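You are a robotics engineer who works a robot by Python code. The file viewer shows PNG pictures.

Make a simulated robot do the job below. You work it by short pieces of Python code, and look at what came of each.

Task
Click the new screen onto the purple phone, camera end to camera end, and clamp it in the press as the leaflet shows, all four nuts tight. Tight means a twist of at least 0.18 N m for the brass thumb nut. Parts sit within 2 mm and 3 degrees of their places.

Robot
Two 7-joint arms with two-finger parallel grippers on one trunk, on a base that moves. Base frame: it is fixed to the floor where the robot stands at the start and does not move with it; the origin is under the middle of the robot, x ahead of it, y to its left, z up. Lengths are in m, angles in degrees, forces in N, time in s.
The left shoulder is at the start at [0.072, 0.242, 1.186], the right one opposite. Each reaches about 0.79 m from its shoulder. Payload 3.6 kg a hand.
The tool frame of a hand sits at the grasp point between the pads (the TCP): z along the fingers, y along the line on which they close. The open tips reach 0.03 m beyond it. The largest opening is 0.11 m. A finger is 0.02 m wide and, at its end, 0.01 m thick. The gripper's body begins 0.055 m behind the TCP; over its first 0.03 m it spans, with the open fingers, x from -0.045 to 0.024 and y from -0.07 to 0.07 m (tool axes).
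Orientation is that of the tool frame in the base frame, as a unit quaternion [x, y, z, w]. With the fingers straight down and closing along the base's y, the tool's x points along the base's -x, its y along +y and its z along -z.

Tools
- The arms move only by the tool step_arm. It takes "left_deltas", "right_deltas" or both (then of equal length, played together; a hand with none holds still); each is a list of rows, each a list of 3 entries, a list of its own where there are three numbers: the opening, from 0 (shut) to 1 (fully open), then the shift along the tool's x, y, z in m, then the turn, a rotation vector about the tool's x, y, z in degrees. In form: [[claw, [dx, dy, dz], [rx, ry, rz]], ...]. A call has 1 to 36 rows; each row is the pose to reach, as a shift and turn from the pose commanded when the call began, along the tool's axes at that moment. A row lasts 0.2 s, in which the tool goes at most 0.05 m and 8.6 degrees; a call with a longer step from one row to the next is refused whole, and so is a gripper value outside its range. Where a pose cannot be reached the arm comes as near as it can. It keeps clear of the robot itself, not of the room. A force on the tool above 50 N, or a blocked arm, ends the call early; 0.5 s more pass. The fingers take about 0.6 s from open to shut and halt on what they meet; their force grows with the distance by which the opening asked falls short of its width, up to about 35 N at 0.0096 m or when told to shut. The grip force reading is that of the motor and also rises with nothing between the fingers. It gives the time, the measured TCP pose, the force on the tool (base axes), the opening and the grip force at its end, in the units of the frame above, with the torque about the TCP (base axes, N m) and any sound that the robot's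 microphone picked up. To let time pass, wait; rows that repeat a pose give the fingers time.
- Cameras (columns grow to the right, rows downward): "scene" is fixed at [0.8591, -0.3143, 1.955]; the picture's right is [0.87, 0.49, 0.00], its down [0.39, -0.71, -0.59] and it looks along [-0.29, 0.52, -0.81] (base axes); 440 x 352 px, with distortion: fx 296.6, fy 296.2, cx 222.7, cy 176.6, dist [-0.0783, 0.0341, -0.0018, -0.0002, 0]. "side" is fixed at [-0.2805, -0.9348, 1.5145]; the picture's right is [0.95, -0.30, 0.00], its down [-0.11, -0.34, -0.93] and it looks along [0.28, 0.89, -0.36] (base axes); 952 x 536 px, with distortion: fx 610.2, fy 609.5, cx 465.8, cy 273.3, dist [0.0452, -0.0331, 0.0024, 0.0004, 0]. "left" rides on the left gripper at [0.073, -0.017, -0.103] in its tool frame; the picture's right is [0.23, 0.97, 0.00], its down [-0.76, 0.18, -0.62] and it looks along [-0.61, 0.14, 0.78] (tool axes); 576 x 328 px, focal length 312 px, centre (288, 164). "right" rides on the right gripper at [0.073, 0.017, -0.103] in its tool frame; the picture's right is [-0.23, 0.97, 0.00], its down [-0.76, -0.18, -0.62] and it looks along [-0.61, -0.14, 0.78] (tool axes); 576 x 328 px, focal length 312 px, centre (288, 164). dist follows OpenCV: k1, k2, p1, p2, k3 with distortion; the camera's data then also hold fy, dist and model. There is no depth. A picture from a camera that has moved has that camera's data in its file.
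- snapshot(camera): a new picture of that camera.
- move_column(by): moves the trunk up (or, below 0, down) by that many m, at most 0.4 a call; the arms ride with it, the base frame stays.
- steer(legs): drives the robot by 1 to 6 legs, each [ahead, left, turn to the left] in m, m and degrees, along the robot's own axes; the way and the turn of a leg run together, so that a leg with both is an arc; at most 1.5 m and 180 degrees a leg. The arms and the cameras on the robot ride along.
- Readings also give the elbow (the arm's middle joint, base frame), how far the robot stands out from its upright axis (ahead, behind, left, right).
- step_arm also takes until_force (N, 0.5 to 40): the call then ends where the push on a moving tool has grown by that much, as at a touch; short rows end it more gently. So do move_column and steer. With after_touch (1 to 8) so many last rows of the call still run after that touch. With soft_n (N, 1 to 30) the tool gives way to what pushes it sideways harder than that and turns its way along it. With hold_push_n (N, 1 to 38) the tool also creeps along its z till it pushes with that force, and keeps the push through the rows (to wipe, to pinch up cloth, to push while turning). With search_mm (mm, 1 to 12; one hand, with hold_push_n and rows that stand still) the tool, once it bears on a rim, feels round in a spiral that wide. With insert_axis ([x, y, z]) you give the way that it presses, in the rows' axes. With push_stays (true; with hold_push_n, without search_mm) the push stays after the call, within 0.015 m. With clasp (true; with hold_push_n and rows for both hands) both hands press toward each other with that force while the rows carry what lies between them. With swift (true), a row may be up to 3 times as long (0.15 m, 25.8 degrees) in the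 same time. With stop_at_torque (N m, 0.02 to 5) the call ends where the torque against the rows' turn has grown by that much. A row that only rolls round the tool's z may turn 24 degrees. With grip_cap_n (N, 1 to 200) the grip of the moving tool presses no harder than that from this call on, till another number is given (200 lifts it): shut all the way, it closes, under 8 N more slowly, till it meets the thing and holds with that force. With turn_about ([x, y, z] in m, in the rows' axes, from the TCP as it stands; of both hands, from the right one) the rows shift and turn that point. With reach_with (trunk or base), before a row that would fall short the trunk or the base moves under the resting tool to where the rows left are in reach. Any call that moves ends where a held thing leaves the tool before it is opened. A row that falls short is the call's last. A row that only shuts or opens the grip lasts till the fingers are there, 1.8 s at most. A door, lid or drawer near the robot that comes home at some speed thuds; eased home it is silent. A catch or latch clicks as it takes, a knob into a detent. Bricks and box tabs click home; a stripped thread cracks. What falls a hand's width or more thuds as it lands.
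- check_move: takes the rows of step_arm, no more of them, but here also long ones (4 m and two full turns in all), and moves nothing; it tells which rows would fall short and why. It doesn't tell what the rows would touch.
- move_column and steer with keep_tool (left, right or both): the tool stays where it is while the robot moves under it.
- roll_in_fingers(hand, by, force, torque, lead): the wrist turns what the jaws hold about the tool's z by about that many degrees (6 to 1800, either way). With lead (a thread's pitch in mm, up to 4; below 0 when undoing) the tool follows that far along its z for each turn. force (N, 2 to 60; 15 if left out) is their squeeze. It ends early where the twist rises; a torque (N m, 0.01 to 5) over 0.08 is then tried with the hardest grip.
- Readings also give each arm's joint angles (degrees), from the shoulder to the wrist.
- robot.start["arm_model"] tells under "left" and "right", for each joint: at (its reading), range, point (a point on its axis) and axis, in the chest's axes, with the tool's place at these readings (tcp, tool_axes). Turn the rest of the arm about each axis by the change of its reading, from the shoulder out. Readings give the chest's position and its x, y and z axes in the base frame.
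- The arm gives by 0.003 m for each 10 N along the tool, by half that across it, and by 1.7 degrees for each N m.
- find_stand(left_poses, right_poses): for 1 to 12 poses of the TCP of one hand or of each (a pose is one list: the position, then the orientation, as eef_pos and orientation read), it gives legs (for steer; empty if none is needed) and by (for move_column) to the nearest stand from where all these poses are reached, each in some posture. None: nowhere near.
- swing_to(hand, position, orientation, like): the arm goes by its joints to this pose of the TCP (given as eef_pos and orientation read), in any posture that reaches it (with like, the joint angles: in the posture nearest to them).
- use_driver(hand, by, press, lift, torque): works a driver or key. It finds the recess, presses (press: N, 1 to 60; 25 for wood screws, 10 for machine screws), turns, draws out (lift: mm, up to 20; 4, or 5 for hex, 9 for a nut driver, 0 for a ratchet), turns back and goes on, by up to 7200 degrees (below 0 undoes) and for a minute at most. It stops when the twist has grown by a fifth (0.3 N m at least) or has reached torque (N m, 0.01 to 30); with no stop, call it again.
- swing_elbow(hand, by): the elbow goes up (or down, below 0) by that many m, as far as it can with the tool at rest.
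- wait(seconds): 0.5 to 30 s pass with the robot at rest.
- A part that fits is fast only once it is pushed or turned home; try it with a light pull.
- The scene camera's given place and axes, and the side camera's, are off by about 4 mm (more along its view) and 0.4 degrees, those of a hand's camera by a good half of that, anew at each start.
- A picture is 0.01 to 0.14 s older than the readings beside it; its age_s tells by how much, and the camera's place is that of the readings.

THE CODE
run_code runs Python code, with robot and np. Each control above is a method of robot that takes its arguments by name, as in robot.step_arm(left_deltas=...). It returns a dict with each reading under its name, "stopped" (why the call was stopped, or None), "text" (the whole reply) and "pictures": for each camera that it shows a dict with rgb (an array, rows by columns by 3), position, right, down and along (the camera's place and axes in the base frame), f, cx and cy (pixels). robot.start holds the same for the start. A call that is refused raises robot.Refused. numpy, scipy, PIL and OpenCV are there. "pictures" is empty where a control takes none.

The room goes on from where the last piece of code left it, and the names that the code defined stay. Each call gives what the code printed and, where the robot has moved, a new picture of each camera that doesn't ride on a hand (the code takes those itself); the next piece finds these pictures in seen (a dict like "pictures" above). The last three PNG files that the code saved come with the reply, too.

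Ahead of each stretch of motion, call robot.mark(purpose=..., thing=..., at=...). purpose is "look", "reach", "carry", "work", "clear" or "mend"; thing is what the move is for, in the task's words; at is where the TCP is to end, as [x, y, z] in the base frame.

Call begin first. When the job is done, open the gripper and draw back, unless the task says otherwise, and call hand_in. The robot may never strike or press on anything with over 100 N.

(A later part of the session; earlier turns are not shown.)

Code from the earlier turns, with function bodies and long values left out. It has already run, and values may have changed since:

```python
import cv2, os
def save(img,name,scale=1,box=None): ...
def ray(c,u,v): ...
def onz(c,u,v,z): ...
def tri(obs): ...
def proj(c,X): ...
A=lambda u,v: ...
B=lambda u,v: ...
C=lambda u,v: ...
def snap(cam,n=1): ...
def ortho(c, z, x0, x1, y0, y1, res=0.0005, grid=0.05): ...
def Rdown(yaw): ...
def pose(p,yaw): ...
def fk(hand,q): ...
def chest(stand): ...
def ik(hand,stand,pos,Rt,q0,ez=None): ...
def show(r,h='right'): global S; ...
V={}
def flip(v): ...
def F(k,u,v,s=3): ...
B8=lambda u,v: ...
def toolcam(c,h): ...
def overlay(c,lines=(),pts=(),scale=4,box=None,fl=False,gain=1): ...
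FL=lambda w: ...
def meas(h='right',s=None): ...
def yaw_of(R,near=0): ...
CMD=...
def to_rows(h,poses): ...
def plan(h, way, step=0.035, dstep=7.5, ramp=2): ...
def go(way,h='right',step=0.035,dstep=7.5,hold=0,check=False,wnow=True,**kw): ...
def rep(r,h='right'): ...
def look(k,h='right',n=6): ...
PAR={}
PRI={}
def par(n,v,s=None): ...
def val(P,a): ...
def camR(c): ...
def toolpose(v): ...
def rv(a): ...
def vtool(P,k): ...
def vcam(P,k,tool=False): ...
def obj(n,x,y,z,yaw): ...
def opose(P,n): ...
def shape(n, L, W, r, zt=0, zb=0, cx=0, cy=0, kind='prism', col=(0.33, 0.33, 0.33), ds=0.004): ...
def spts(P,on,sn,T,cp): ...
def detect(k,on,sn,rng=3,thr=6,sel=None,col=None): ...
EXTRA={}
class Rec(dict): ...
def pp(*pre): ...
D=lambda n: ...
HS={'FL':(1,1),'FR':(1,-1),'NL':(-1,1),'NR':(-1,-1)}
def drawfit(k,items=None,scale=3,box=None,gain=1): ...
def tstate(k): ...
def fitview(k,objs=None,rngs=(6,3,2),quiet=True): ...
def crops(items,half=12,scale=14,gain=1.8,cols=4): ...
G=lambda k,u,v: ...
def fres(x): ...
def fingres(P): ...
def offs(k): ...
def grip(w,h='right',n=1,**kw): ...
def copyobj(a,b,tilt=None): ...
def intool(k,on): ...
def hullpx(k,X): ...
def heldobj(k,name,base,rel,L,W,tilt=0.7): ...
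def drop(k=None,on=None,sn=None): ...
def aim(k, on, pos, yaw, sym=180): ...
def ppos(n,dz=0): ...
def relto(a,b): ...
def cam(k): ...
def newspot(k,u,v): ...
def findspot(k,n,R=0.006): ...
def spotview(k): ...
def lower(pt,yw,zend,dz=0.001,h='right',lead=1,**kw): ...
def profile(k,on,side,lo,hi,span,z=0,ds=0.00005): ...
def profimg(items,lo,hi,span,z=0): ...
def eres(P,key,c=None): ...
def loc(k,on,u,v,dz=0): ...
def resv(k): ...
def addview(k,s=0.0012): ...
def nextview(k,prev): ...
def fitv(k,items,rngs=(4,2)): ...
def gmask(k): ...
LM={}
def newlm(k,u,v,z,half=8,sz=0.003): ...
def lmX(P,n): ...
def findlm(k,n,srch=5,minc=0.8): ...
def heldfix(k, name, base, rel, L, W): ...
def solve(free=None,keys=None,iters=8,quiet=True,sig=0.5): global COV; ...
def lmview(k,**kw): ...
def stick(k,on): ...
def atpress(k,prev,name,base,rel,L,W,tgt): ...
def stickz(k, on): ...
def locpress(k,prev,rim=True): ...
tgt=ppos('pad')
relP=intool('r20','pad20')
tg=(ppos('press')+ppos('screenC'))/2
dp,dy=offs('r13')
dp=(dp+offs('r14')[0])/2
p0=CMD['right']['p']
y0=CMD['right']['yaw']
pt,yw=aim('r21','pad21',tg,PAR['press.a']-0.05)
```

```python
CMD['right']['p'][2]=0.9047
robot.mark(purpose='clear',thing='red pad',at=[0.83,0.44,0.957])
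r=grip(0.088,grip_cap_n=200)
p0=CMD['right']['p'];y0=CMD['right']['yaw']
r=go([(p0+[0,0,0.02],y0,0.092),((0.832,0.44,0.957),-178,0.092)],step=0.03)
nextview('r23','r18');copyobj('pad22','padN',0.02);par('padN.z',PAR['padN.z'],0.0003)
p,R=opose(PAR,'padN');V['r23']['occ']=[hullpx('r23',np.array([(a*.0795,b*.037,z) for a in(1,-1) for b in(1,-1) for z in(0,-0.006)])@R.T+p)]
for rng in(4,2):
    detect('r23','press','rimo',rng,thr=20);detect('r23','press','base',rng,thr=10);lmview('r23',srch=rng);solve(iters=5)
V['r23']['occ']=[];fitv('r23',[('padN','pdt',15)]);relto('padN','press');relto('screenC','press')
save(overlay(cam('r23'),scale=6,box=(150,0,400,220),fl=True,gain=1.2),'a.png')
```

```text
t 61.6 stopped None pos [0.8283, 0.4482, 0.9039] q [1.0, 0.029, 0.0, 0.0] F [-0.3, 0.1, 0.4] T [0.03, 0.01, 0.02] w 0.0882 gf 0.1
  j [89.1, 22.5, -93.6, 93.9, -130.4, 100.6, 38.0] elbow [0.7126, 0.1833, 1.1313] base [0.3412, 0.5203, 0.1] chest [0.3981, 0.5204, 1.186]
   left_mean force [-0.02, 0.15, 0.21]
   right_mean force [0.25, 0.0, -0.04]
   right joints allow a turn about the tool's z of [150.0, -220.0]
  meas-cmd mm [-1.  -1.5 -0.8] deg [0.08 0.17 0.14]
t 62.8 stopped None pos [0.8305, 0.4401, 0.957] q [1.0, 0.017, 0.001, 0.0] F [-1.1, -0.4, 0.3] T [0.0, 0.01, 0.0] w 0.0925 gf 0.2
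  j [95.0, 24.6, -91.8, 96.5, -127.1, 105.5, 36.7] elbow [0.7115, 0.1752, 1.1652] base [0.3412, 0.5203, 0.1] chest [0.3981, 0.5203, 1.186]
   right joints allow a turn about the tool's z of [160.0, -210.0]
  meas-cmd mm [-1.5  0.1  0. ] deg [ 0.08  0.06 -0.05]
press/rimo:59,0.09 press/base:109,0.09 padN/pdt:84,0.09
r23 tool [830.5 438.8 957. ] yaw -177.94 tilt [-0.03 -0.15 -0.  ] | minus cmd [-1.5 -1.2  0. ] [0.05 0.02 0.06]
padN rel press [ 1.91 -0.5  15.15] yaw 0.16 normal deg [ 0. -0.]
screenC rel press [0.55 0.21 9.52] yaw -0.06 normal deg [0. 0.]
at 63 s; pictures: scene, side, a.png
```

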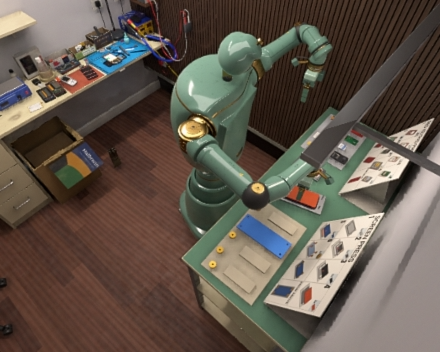

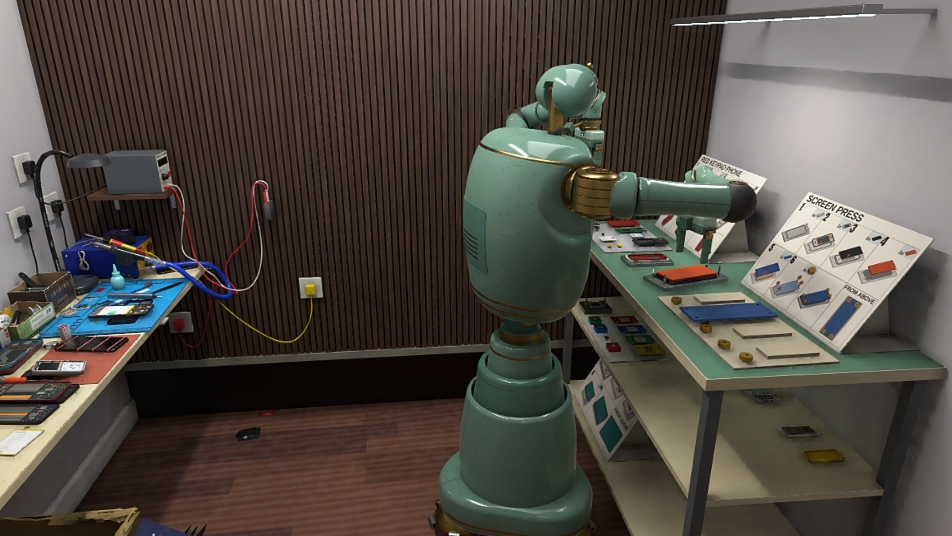

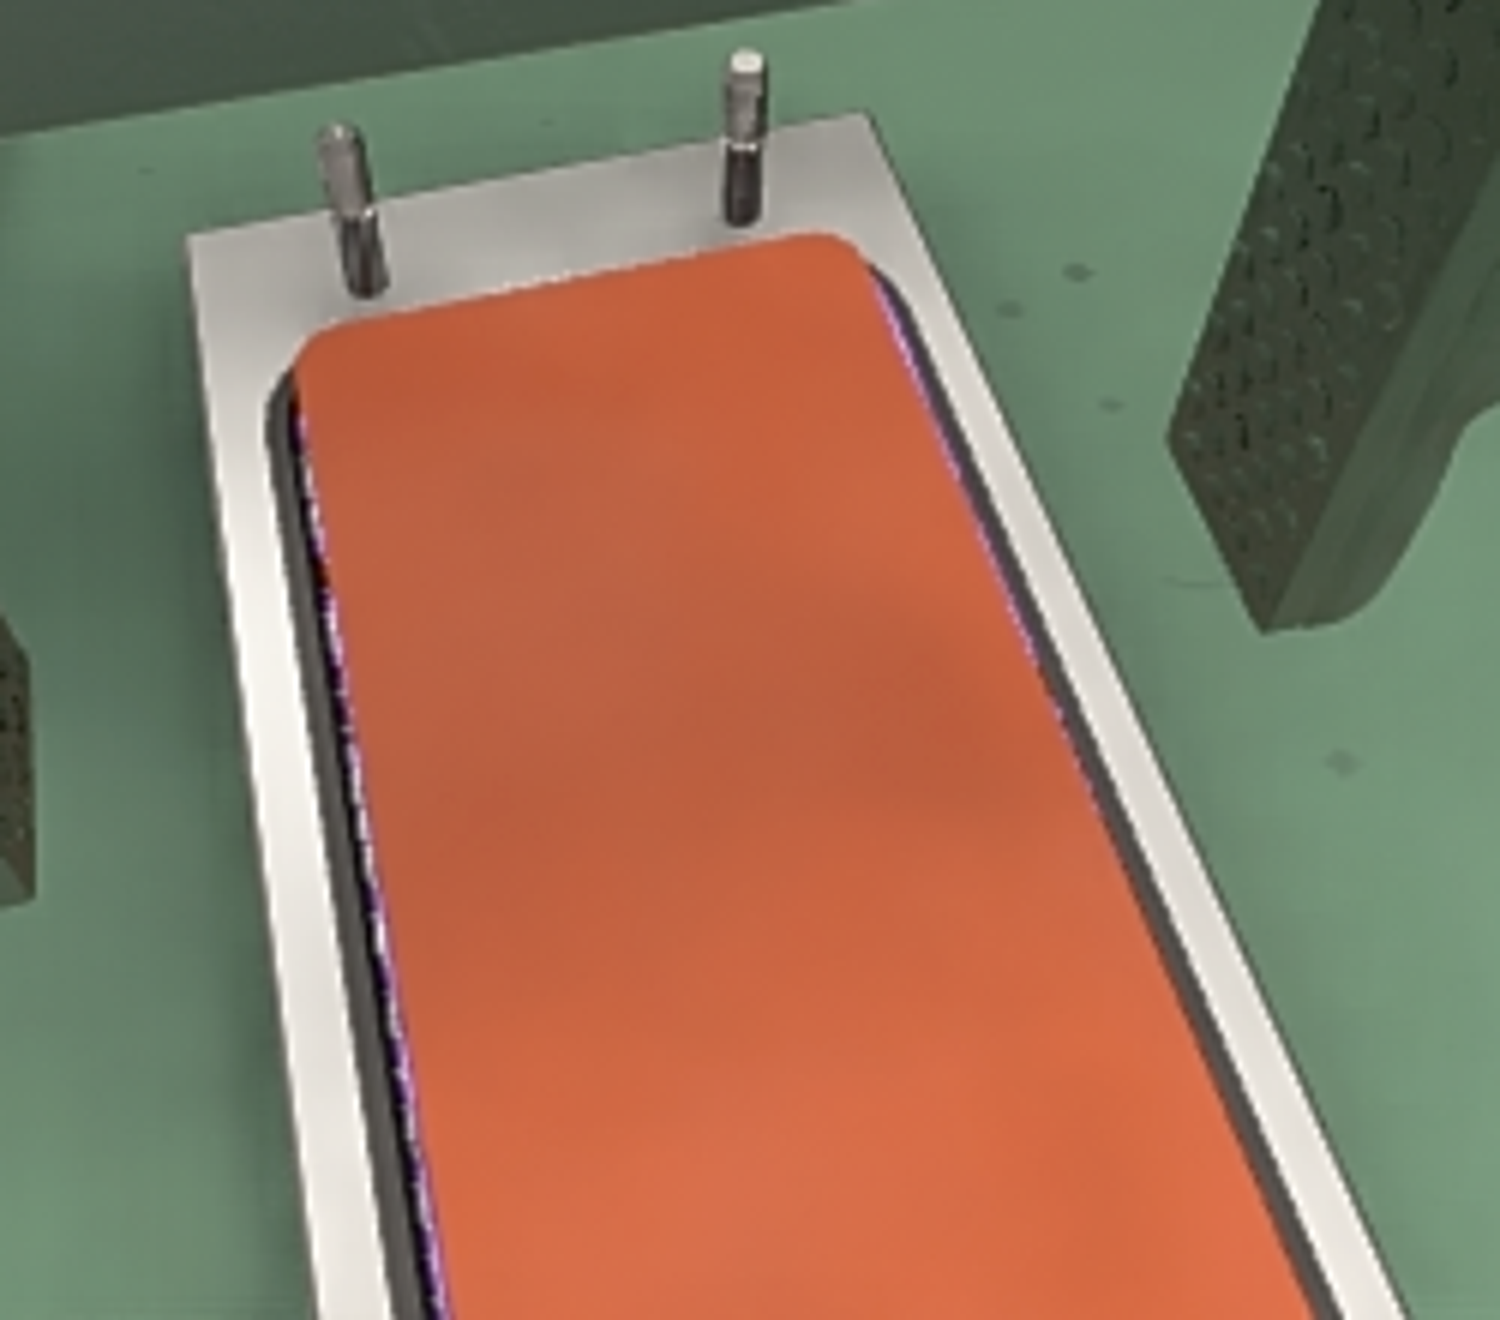

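```python
PRI['padN.z']=(PAR['padN.z'],None)
# the landmarks' heights should not pull the whole fit
for n in LM: PRI[n+'.z']=(PAR[n+'.z'],0.01)
solve();relto('padN','press');relto('pad22','press');pp('d.pd','g.','right','press.','pad.','plate.','screen.','phone.');intool('r20','pad20');tstate('r22');tstate('r20')
for z in(0.0140,0.0145):
    EXTRA['padz']=lambda P:np.array([(P['padN.z']-P['press.z']-z)/0.00003]);solve();relto('padN','press');pp('d.pd');resv('r23')
del EXTRA['padz'];solve()
sd2=snap('side',10);sc2=snap('scene',10)
save(sd2['rgb'],'a.png',12,(640,255,740,295));save(sc2['rgb'],'b.png',14,(265,170,335,222))
```

```text
padN rel press [ 2.11 -0.54 15.47] yaw 0.16 normal deg [ 0. -0.]
pad22 rel press [ 0.36 -0.48 14.79] yaw 0.21 normal deg [-0.14  0.14]
d.pd L=157.20(0.36) W=71.63(0.17) r=6.89(0.35) T=5.19(0.27)
g. x=9.68(0.13) o=0.70(0.17) z=29.47(0.83)
right mx=-2.89(0.33) mrx=-0.02(0.03) my=-1.00(0.16) mry=-0.00(0.05) mz=1.27(0.88) mrz=0.06(0.06) f=2.08(1.46) k1=-1.95(0.73)
press. x=827.81(0.21) y=448.94(0.18) z=864.42(0.87) a=2.97(0.07)
pad. x=758.25(0.43) y=5.53(0.40) z=872.36(0.91) a=-10.57(0.10)
plate. x=768.59(0.25) y=201.53(0.23) z=872.15(0.87) a=-10.53(0.07)
screen. x=787.36(0.35) y=98.70(0.31) z=868.89(0.88) a=-9.48(0.08)
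phone. x=809.89(0.21) y=293.72(0.16) z=871.29(0.88) a=-9.94(0.07)
pad20 in tool [ 0.25  0.03 25.47] [-0.    0.05  0.12]
r22 tool [827.9 448.6 904.5] yaw -176.70 tilt [-0.14 -0.1  -0.  ] | minus cmd [-1.4 -1.1 -0.2] [-0.06  0.07  0.12]
r20 tool [758.    6.3 897.8] yaw -190.65 tilt [ 0.01  0.05 -0.  ] | minus cmd [-1.9 -0.5  1.7] [ 0.09  0.22 -0.26]
padN rel press [ 1.14 -0.33 14.  ] yaw 0.18 normal deg [ 0. -0.]
d.pd L=157.61(0.34) W=72.04(0.12) r=7.09(0.35) T=4.79(0.24)
press/rimo:59,0.09 press/base:109,0.09 padN/pdt:84,0.10
padN rel press [ 1.47 -0.4  14.5 ] yaw 0.17 normal deg [ 0. -0.]
d.pd L=157.47(0.34) W=71.90(0.11) r=7.03(0.35) T=4.93(0.24)
press/rimo:59,0.09 press/base:109,0.09 padN/pdt:84,0.11
at 63 s; pictures: a.png, b.png
```

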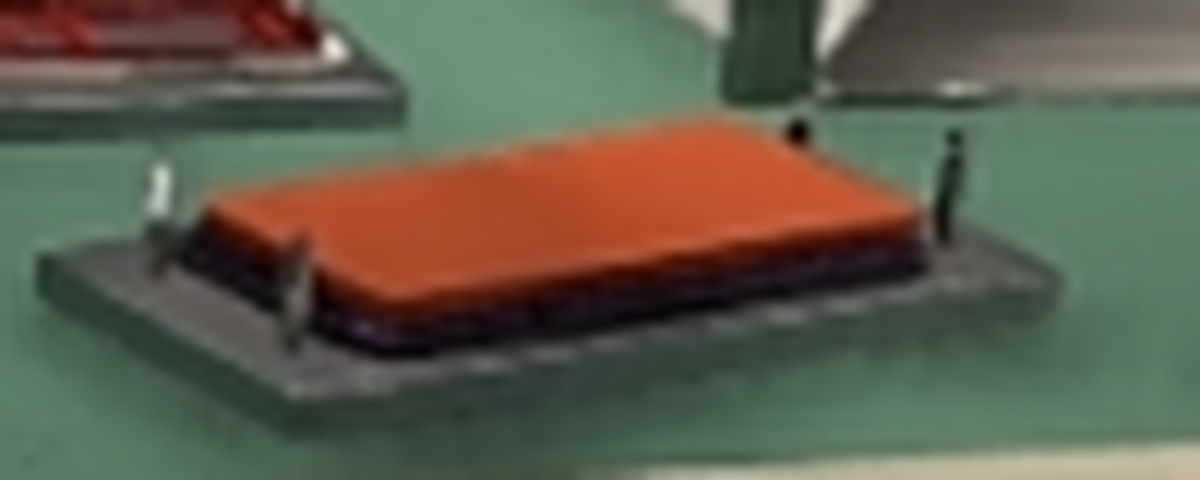

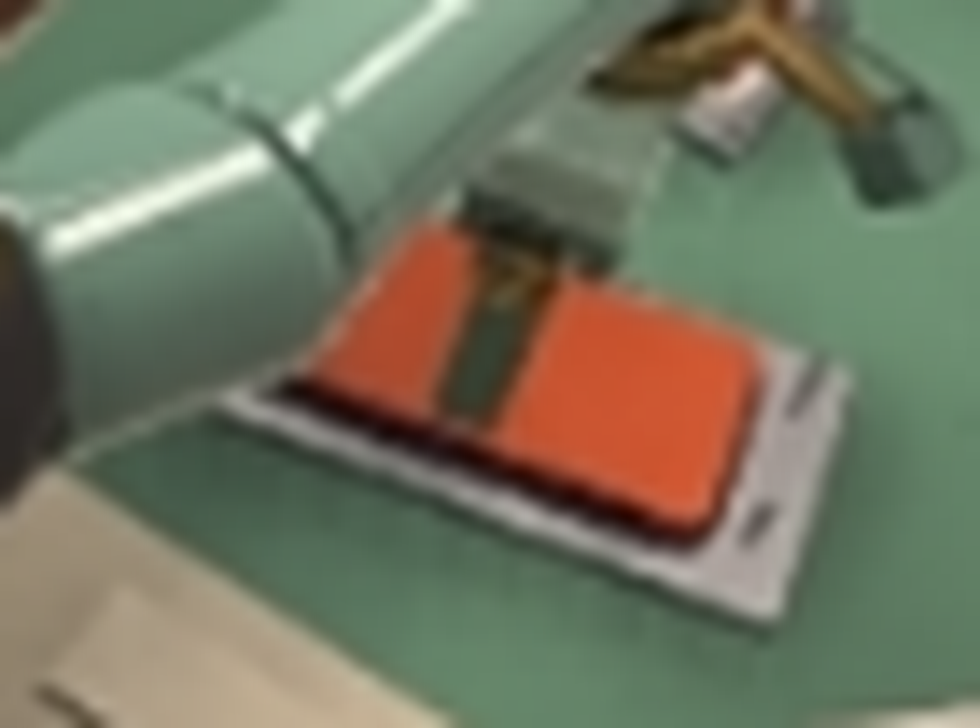

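```python
def rr(L,W,r,n=8):
    P_=[]
    for (a,b),t0 in zip(((1,1),(-1,1),(-1,-1),(1,-1)),(0,90,180,270)):
        for t in np.radians(t0+np.linspace(0,90,n)): P_.append((a*(L/2-r)+r*np.cos(t),b*(W/2-r)+r*np.sin(t)))
    return np.array(P_)
def fixedfit(c,box,valid,gam):
    p,R=opose(PAR,'press');SS=16;W,H=box[2]-box[0],box[3]-box[1]
    img=(c['rgb'][box[1]:box[3],box[0]:box[2]]/255.)**gam
    def layers(x):
        lab=np.zeros((H*SS,W*SS),np.uint8)
        def px(o,z): return np.round(((proj(c,np.c_[o,np.full(len(o),z)]@R.T+p)+x[:2]-box[:2]+.5)*SS-.5)*16).astype(np.int32)
        def prism(o,z0,z1,l0,l1):
            cv2.fillConvexPoly(lab,cv2.convexHull(np.vstack([px(o,z0),px(o,z1)])),l0,8,4);cv2.fillConvexPoly(lab,px(o,z1),l1,8,4)
        prism(rr(.2205,.0985,0),-.012,0,1,2);prism(rr(.1693,.0833,.0149),0,.004,3,3);prism(rr(.1607,.075,.0108)+[.00055,.0002],0.004,.0082,3,4)
        o=rr(.158,.072,.007)+[x[2]/1000,-.0004];prism(o,.0085,.0145,5,5)
        e=o[o[:,0]<-0.075];prism(e,.0085,.0145,6,6);cv2.fillConvexPoly(lab,px(o,.0145),7,8,4)
        Ls=[]
        for l in range(8):
            a=cv2.resize((lab==l).astype(np.float32),(W*4,H*4),interpolation=cv2.INTER_AREA)
            a=cv2.resize(cv2.GaussianBlur(a,(0,0),4*abs(x[3])+.01),(W,H),interpolation=cv2.INTER_AREA)
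            Ls.append(a);Ls.append(cv2.Laplacian(a,-1))
        return np.stack(Ls,-1),px
    def res(x,ret=False):
        L,_=layers(x);A=L[m];co=np.linalg.lstsq(A,img[m],rcond=1e-4)[0]
        return (L@co) if ret else (A@co-img[m]).ravel()
    red=img[...,0]-img[...,1];m=np.ones((H,W),bool)&valid(W,H)
    x0=min(((i,j,1,0.4) for i in np.arange(-6,7,1.) for j in np.arange(-8,9,1.)),key=lambda x:(res(np.array(x))**2).sum());x0=np.array(x0)
    _,px=layers(x0);mm=np.zeros((H,W),np.uint8)
    cv2.fillConvexPoly(mm,cv2.convexHull(np.vstack([px(rr(.235,.112,0),0),px(rr(.17,.085,0),.017)])//SS),1,8,4)
    for a,b in HS.values():
        o=np.array([[a*.095,b*.026]]);cv2.line(mm,tuple(map(int,px(o,0)[0]//SS)),tuple(map(int,px(o,.028)[0]//SS)),0,2,8,4)
    m&=mm>0
    from scipy.optimize import minimize
    s=minimize(lambda x:(res(x)**2).sum(),x0,method='Nelder-Mead',options=dict(initial_simplex=np.vstack([x0,x0+np.diag([.3,.3,.8,.15])]),xatol=.005,fatol=1e-5))
    f=np.clip(res(s.x,True),0,1)**(1/gam);print(s.x.round(2),np.sqrt(s.fun/m.sum()/3).round(4))
    return (np.hstack([img**(1/gam)*(0.5+0.5*m[...,None]),f])*255).astype(np.uint8)
def v2(W,H):
    m=np.ones((H,W),np.uint8);cv2.fillPoly(m,[(np.array([(0,0),(700,0),(640,290),(570,300),(520,450),(410,440),(450,240),(400,230),(320,370),(0,500)])/14).astype(np.int32)],0);return m>0
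for gam in(1,2.2):
    a=fixedfit(sd2,(640,255,740,295),lambda W,H:np.ones((H,W),bool),gam);b=fixedfit(sc2,(265,170,335,222),v2,gam)
save(a,'a.png',7);save(b,'b.png',10)
```

```text
[ 0.84 -3.83  1.03  0.5 ] 0.0328
[-3.28 -2.03  1.87  0.57] 0.039
[ 0.93 -3.9   0.97  0.47] 0.0262
[-3.29 -2.1  -0.57  0.71] 0.0421
at 63 s; pictures: a.png, b.png
```

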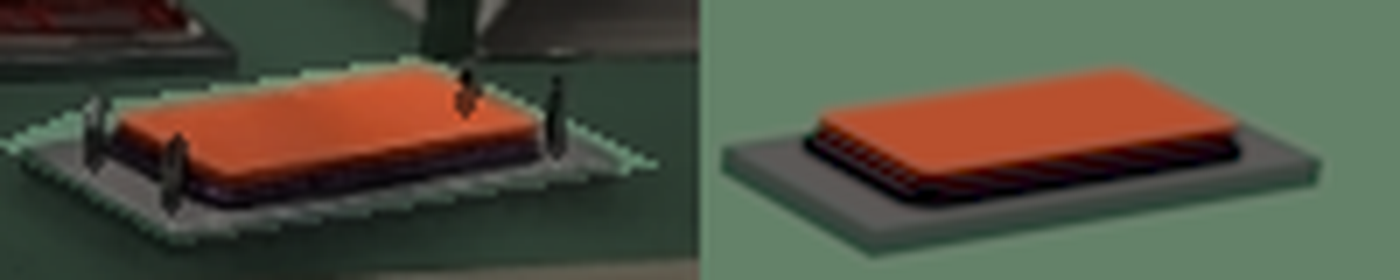

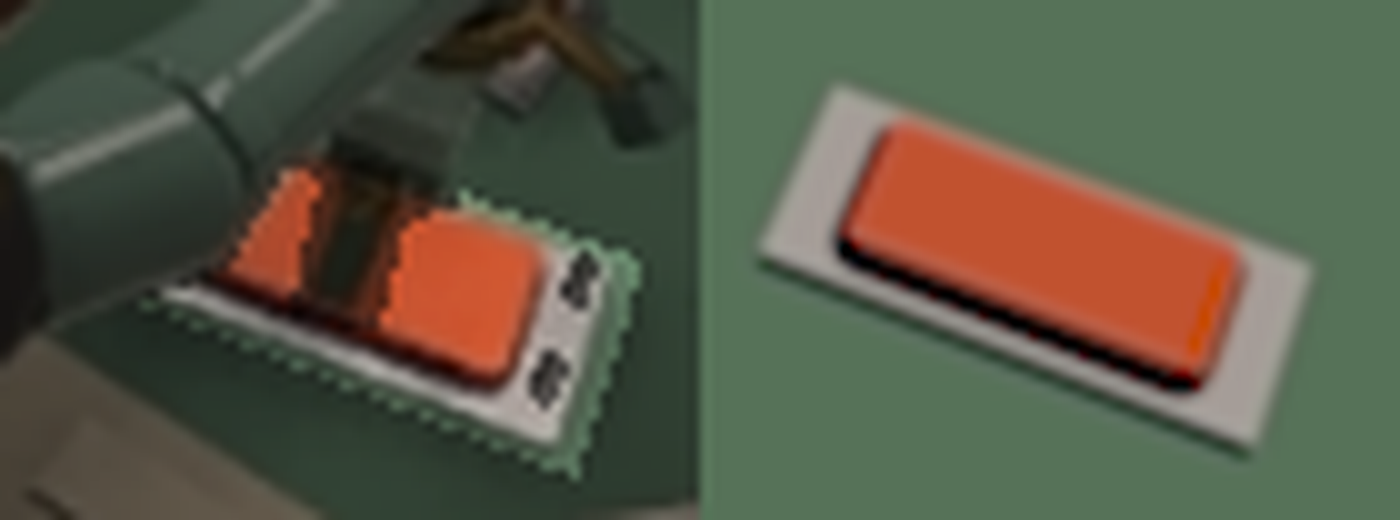

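```python
drop('r23','padN')
dp,dy=offs('r10');dp=(dp+offs('r6')[0])/2
robot.mark(purpose='reach',thing='blue press plate',at=[0.7686,0.2015,0.895])
way=[(ppos('plate',0.082)-dp,PAR['plate.a']-180,0.092)]
r=go(way,step=0.04);nextview('r24','r10')
fitv('r24',[('plate','plt',12),('plate','hNL',30),('plate','hNR',30)],rngs=(5,3,2));pp('plate.','d.pl','d.h','r24.')
save(drawfit('r24',gain=1.2),'a.png')
```

```text
t 64.9 stopped None pos [0.7684, 0.2014, 0.9512] q [0.996, -0.09, 0.001, 0.001] F [-0.1, -0.3, 0.4] T [0.03, -0.01, 0.0] w 0.0925 gf 0.0
  j [94.1, 67.8, -92.5, 117.8, -126.7, 102.5, 28.7] elbow [0.5643, -0.0018, 1.1707] base [0.3412, 0.5203, 0.1] chest [0.398, 0.5202, 1.186]
   right joints allow a turn about the tool's z of [150.0, -210.0]
  meas-cmd mm [-1.7 -1.4 -1.7] deg [-0.04  0.07  0.2 ]
plate/plt:99,0.10 plate/hNL:12,0.15 plate/hNR:12,0.11
r24 tool [768.7 201.6 953.7] yaw -190.28 tilt [-0.13 -0.17 -0.  ] | minus cmd [-1.3 -1.2  0.9] [-0.05  0.    0.25]
plate. x=768.57(0.24) y=201.46(0.22) z=872.13(0.87) a=-10.53(0.07)
d.pl L=214.69(0.25) W=76.93(0.11) T=6.18(0.16)
d.h L=95.17(0.12) W=25.96(0.06) D=7.21(0.07)
r24. x=0.42(0.39) rx=0.02(0.07) y=1.06(0.26) ry=0.02(0.07) z=1.85(0.30) rz=-0.01(0.05)
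at 65 s; pictures: scene, side, a.png
```

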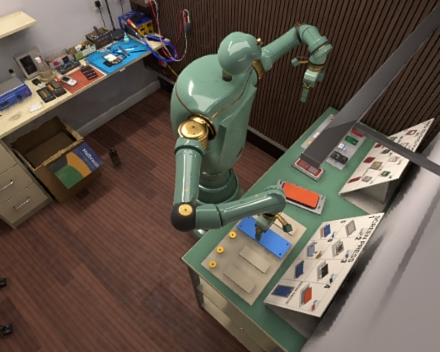

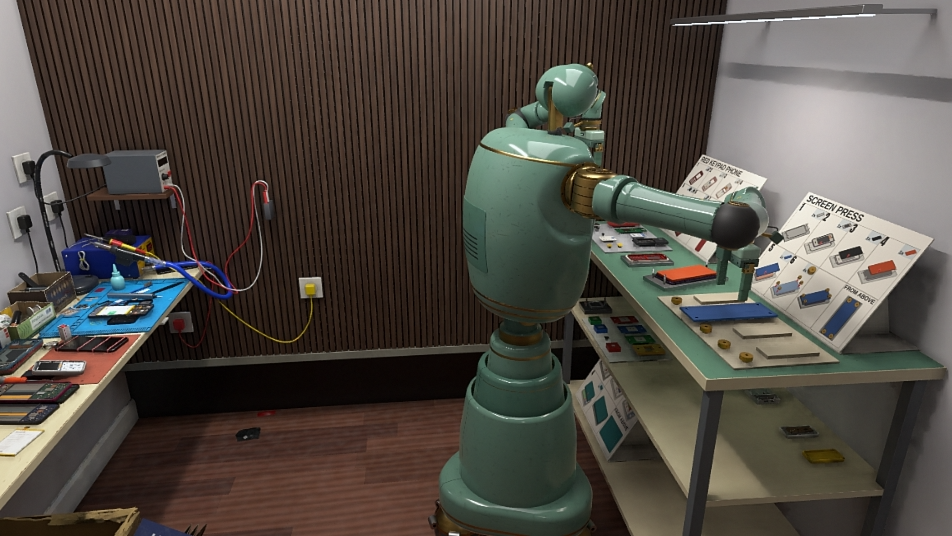

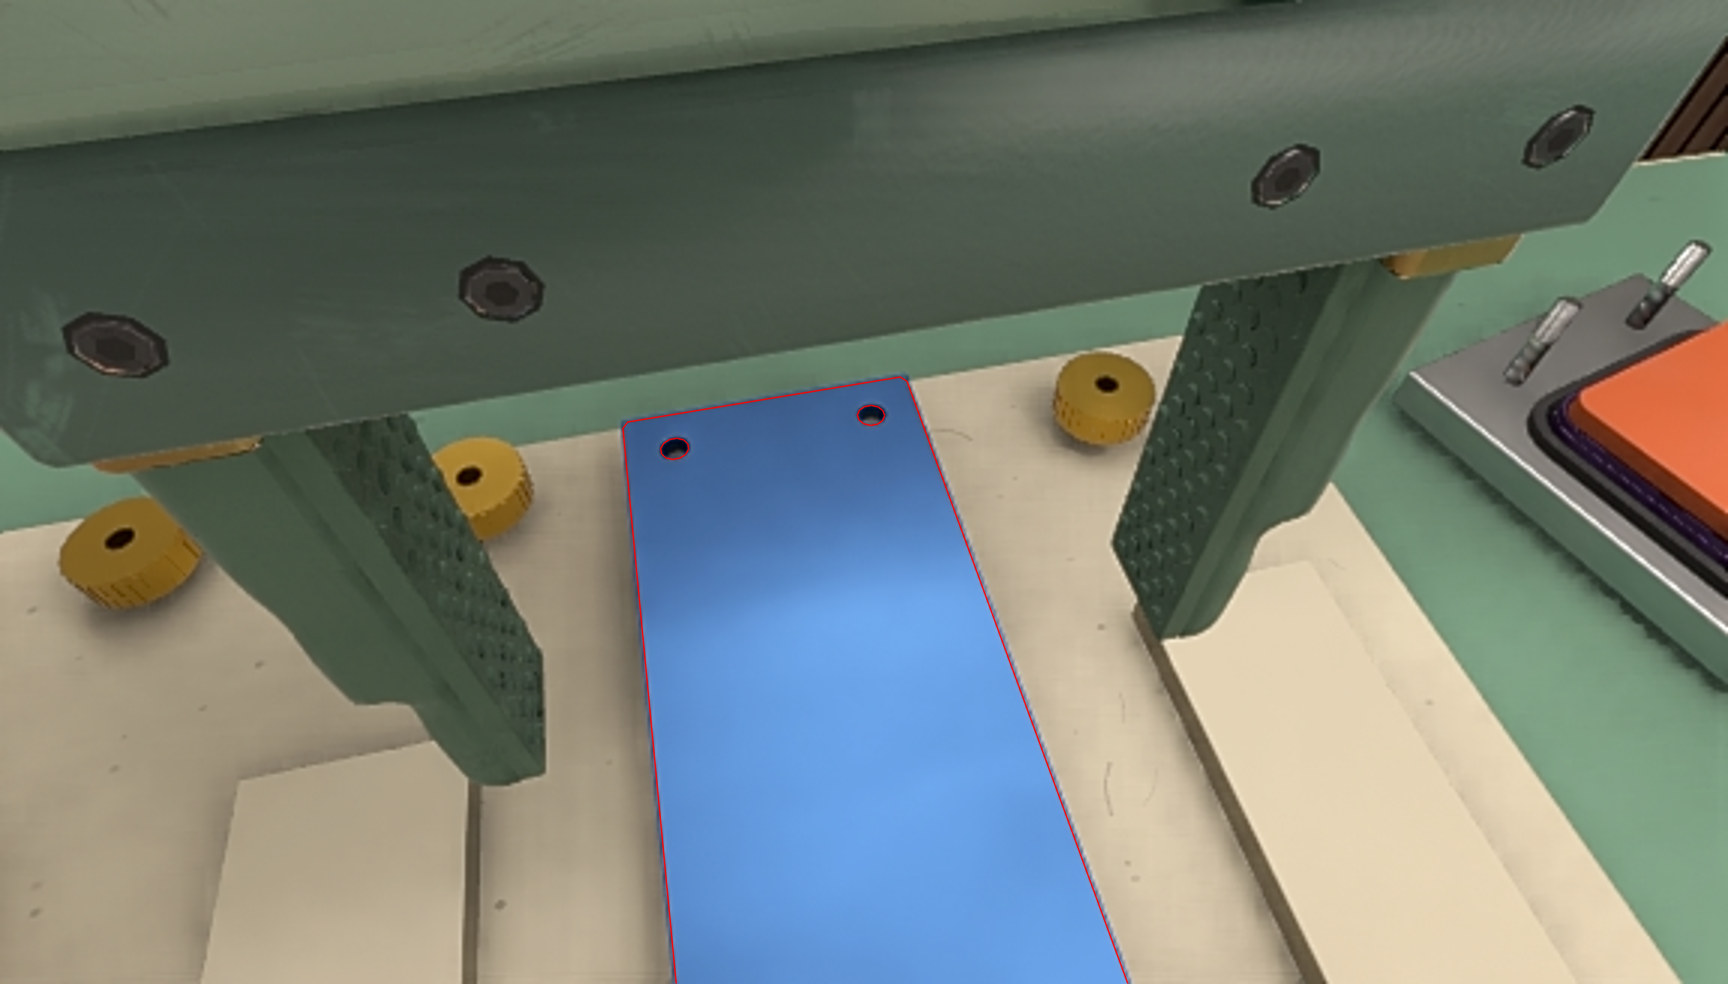

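```python
for a in [(500,904,.8545,4),(1101,627,.8545,4),(1109,790,.8545,9),(1131,870,.8545,6),(36,900,.8545,8),(114,768,.8545,4),(259,664,.8545,4),(239,780,.866,6),(1429,702,.8545,4)]: newlm('r24',*a,sz=0.01)
for k in('r24','r10','r11','r19'): print(k,lmview(k))
solve()
for rng in(3,2): detect('r24','padN','pdt',rng,thr=15);detect('r23','padN','pdt',rng,thr=15);detect('r24','press','base',rng,thr=10,sel=lambda T:T[:,2]<0);solve()
resv('r24');relto('padN','press');drop('r24','padN');drop('r23','padN');solve()
dp,dy=offs('r24')
tgt=ppos('plate');tgt[2]=PAR['plate.z']-0.0075+PAR['g.z']
r=go([(tgt-dp,PAR['plate.a']-180-dy*0.5,0.092)],step=0.02)
r=grip(0,n=2,grip_cap_n=28)
nextview('r25','r24');copyobj('plate','plate25',0.05)
EXTRA['tie25']=lambda P:np.array([(P['plate25.z']-P['plate.z'])/0.0001,((P['plate25.x']-P['plate.x'])*.983-(P['plate25.y']-P['plate.y'])*.183)/0.0001])
print(lmview('r25'));fitv('r25',[('plate25','plt',12)]);relB=intool('r25','plate25');relto('plate25','plate');pp('r25.')
save(drawfit('r25',gain=1.2),'a.png')
```

```text
r24 {'lm5': 0.89, 'lm6': 0.85, 'lm21': 0.95, 'lm23': 1.0, 'lm24': 1.0, 'lm25': 1.0, 'lm26': 1.0, 'lm27': 1.0, 'lm28': 1.0, 'lm29': 1.0, 'lm30': 1.0, 'lm31': 1.0}
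r10 {'lm6': 0.87, 'lm22': 0.96, 'lm29': 0.97}
r11 {}
r19 {'lm17': 1.0, 'lm18': 1.0, 'lm19': 1.0, 'lm20': 1.0, 'lm21': 1.0, 'lm22': 1.0, 'lm24': 0.91, 'lm29': 0.96}
plate/plt:99,0.12 plate/hNL:12,0.19 plate/hNR:12,0.13 padN/pdt:32,0.19 press/base:12,0.70
padN rel press [ 1.75 -0.5  15.3 ] yaw 0.12 normal deg [-0.  0.]
t 66.3 stopped None pos [0.7673, 0.2016, 0.8937] q [0.996, -0.094, -0.001, 0.002] F [-0.4, 0.6, -0.7] T [0.01, 0.03, 0.02] w 0.0925 gf 0.1
  j [86.0, 66.2, -94.0, 115.2, -129.6, 93.9, 33.0] elbow [0.5664, 0.0059, 1.1457] base [0.3412, 0.5203, 0.1] chest [0.398, 0.5202, 1.186]
   right joints allow a turn about the tool's z of [160.0, -210.0]
  meas-cmd mm [-2.4 -1.2  0.6] deg [-0.14  0.31 -0.13]
t 67.4 stopped None pos [0.768, 0.2015, 0.8927] q [0.996, -0.093, 0.002, 0.001] F [0.4, -1.0, 1.4] T [-0.02, -0.14, 0.02] w 0.0775 gf 27.7
  j [85.9, 66.4, -93.9, 115.5, -129.8, 93.6, 33.3] elbow [0.5656, 0.0025, 1.1481] base [0.3412, 0.5203, 0.1] chest [0.398, 0.5204, 1.186]
   left_mean force [0.12, -0.03, 0.1]
   right_mean force [0.21, 0.46, 0.51]
   right joints allow a turn about the tool's z of [160.0, -210.0]
  meas-cmd mm [-1.7 -1.3 -0.4] deg [-0.06 -0.05 -0.02]
{'lm5': 0.85, 'lm23': 0.98, 'lm29': 1.0, 'lm30': 0.98, 'lm31': 0.84}
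plate25/plt:38,0.09
r25 tool [768.  201.7 894.4] yaw -190.71 tilt [-0.21 -0.29 -0.  ] | minus cmd [-1.7 -1.1  1.4] [-0.13 -0.12 -0.06]
plate25 in tool [ 0.54 -0.01 22.5 ] [ 0.16 -0.32 -0.19]
plate25 rel plate [0.   0.08 0.04] yaw -0.01 normal deg [-0.01 -0.  ]
r25. x=-0.12(0.29) rx=-0.05(0.06) y=1.08(0.29) ry=0.05(0.06) z=1.32(0.23) rz=-0.08(0.05)
at 67 s; pictures: scene, side, a.png
```

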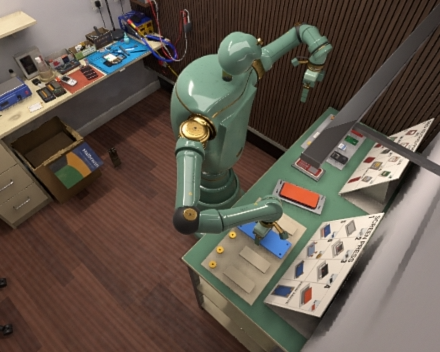

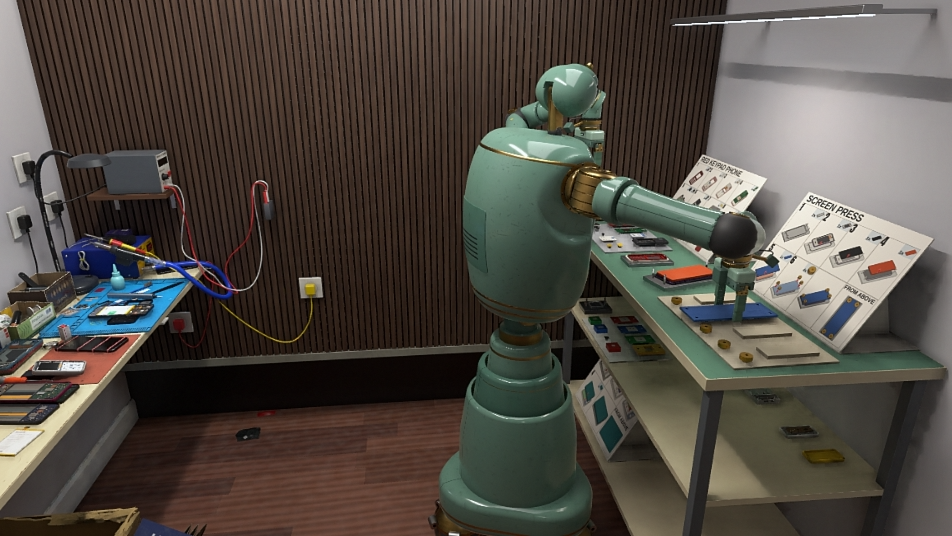

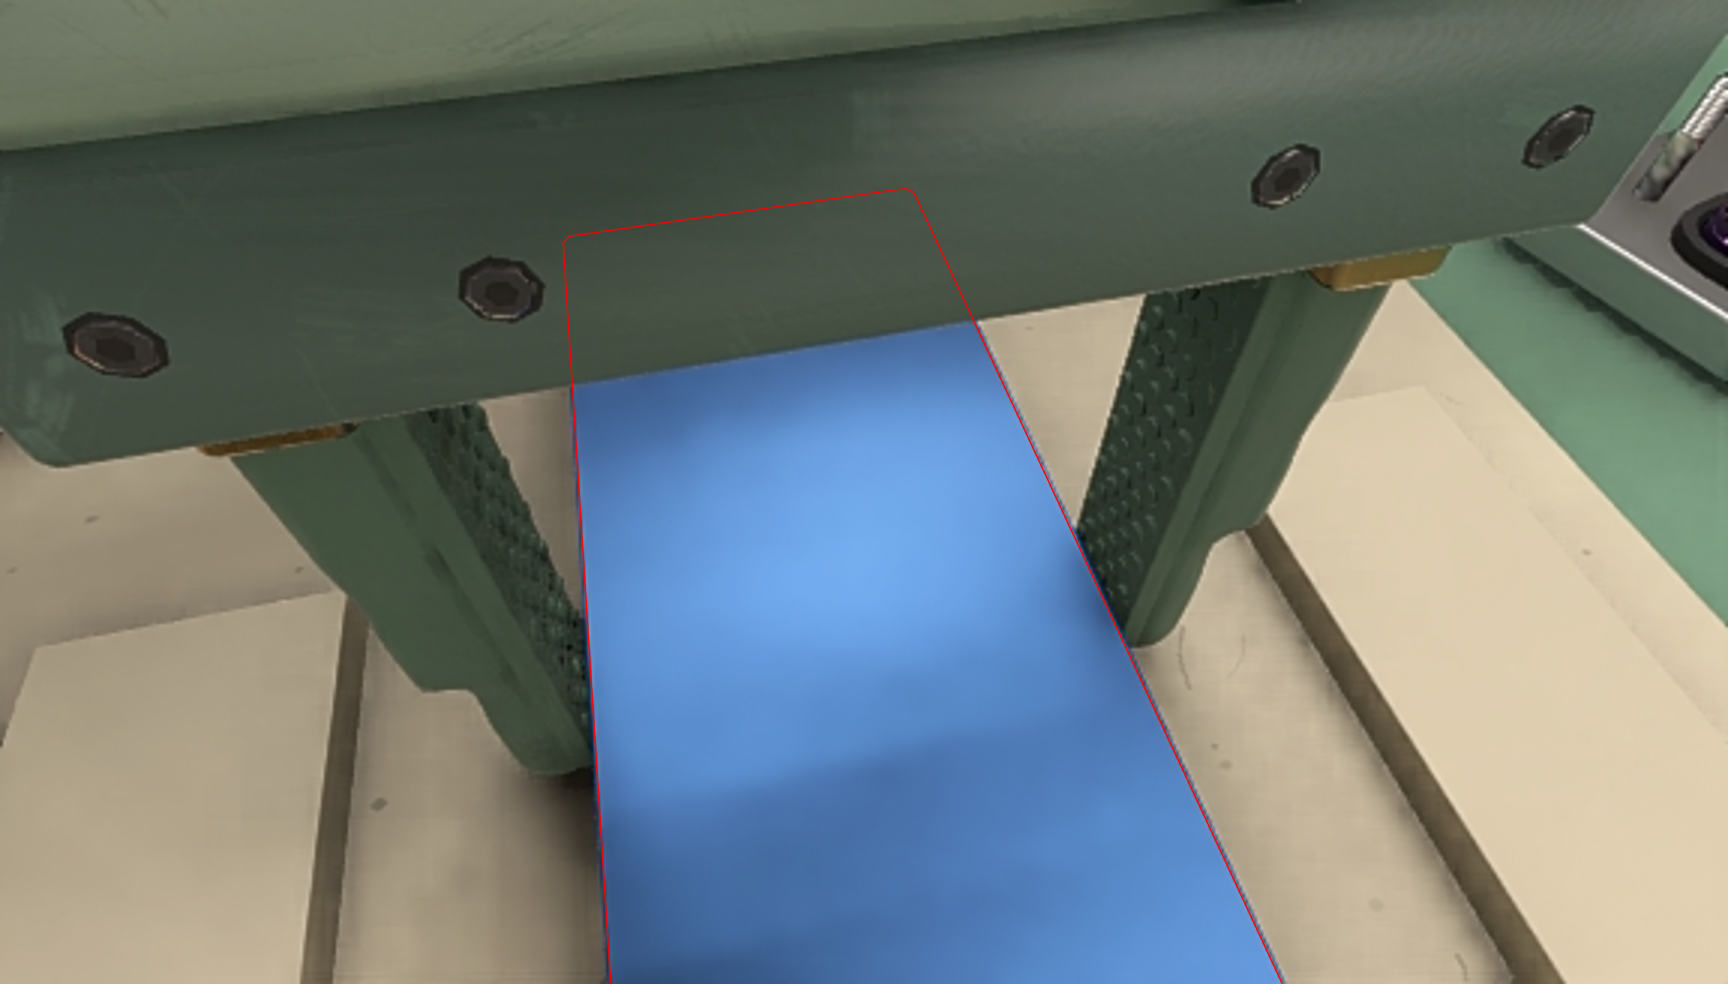

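```python
for rng in(4,2):
    detect('r24','press','rimo',rng,thr=20,sel=lambda T:(T[:,1]<0.3));detect('r24','press','base',rng,thr=10,sel=lambda T:T[:,2]<0);solve()
resv('r24');print(eres(PAR,('r24','press','base')).round(1),eres(PAR,('r24','press','rimo')).round(1))
def pl(o,z):
    p,R=opose(PAR,'press');o=np.vstack([o,o[:1]]);return np.c_[o,np.full(len(o),z)]@R.T+p
Ls=[pl(rr(.2205,.0985,0),0),pl(rr(.1693,.0833,.0149),0),pl(rr(.158,.072,.007)+[.0011,-.0004],.0085),pl(rr(.158,.072,.007)+[.0011,-.0004],.0145)]
a=overlay(cam('r24'),Ls,scale=12,box=(0,125,110,245),fl=True,gain=1.3);b=overlay(cam('r24'),[],scale=12,box=(0,125,110,245),fl=True,gain=1.3)
save(a,'a.png');save(b,'b.png')
sd3=snap('side',10);sc3=snap('scene',10);save(sc3['rgb'],'c.png',14,(265,170,335,222))
```

```text
plate/plt:99,0.13 plate/hNL:12,0.16 plate/hNR:12,0.12 press/base:11,0.44 press/rimo:15,0.08
[-0.1 -0.1 -0.1  1.9  0.9 -0.5 -1.6 -0.5  0.1  0.4  0.3] [ 0.1  0.  -0.2 -0.1 -0.3  0.  -0.1  0.  -0.1 -0.1 -0.2 -0.2 -0.1  0.5  1.7]
at 67 s; pictures: a.png, b.png, c.png
```

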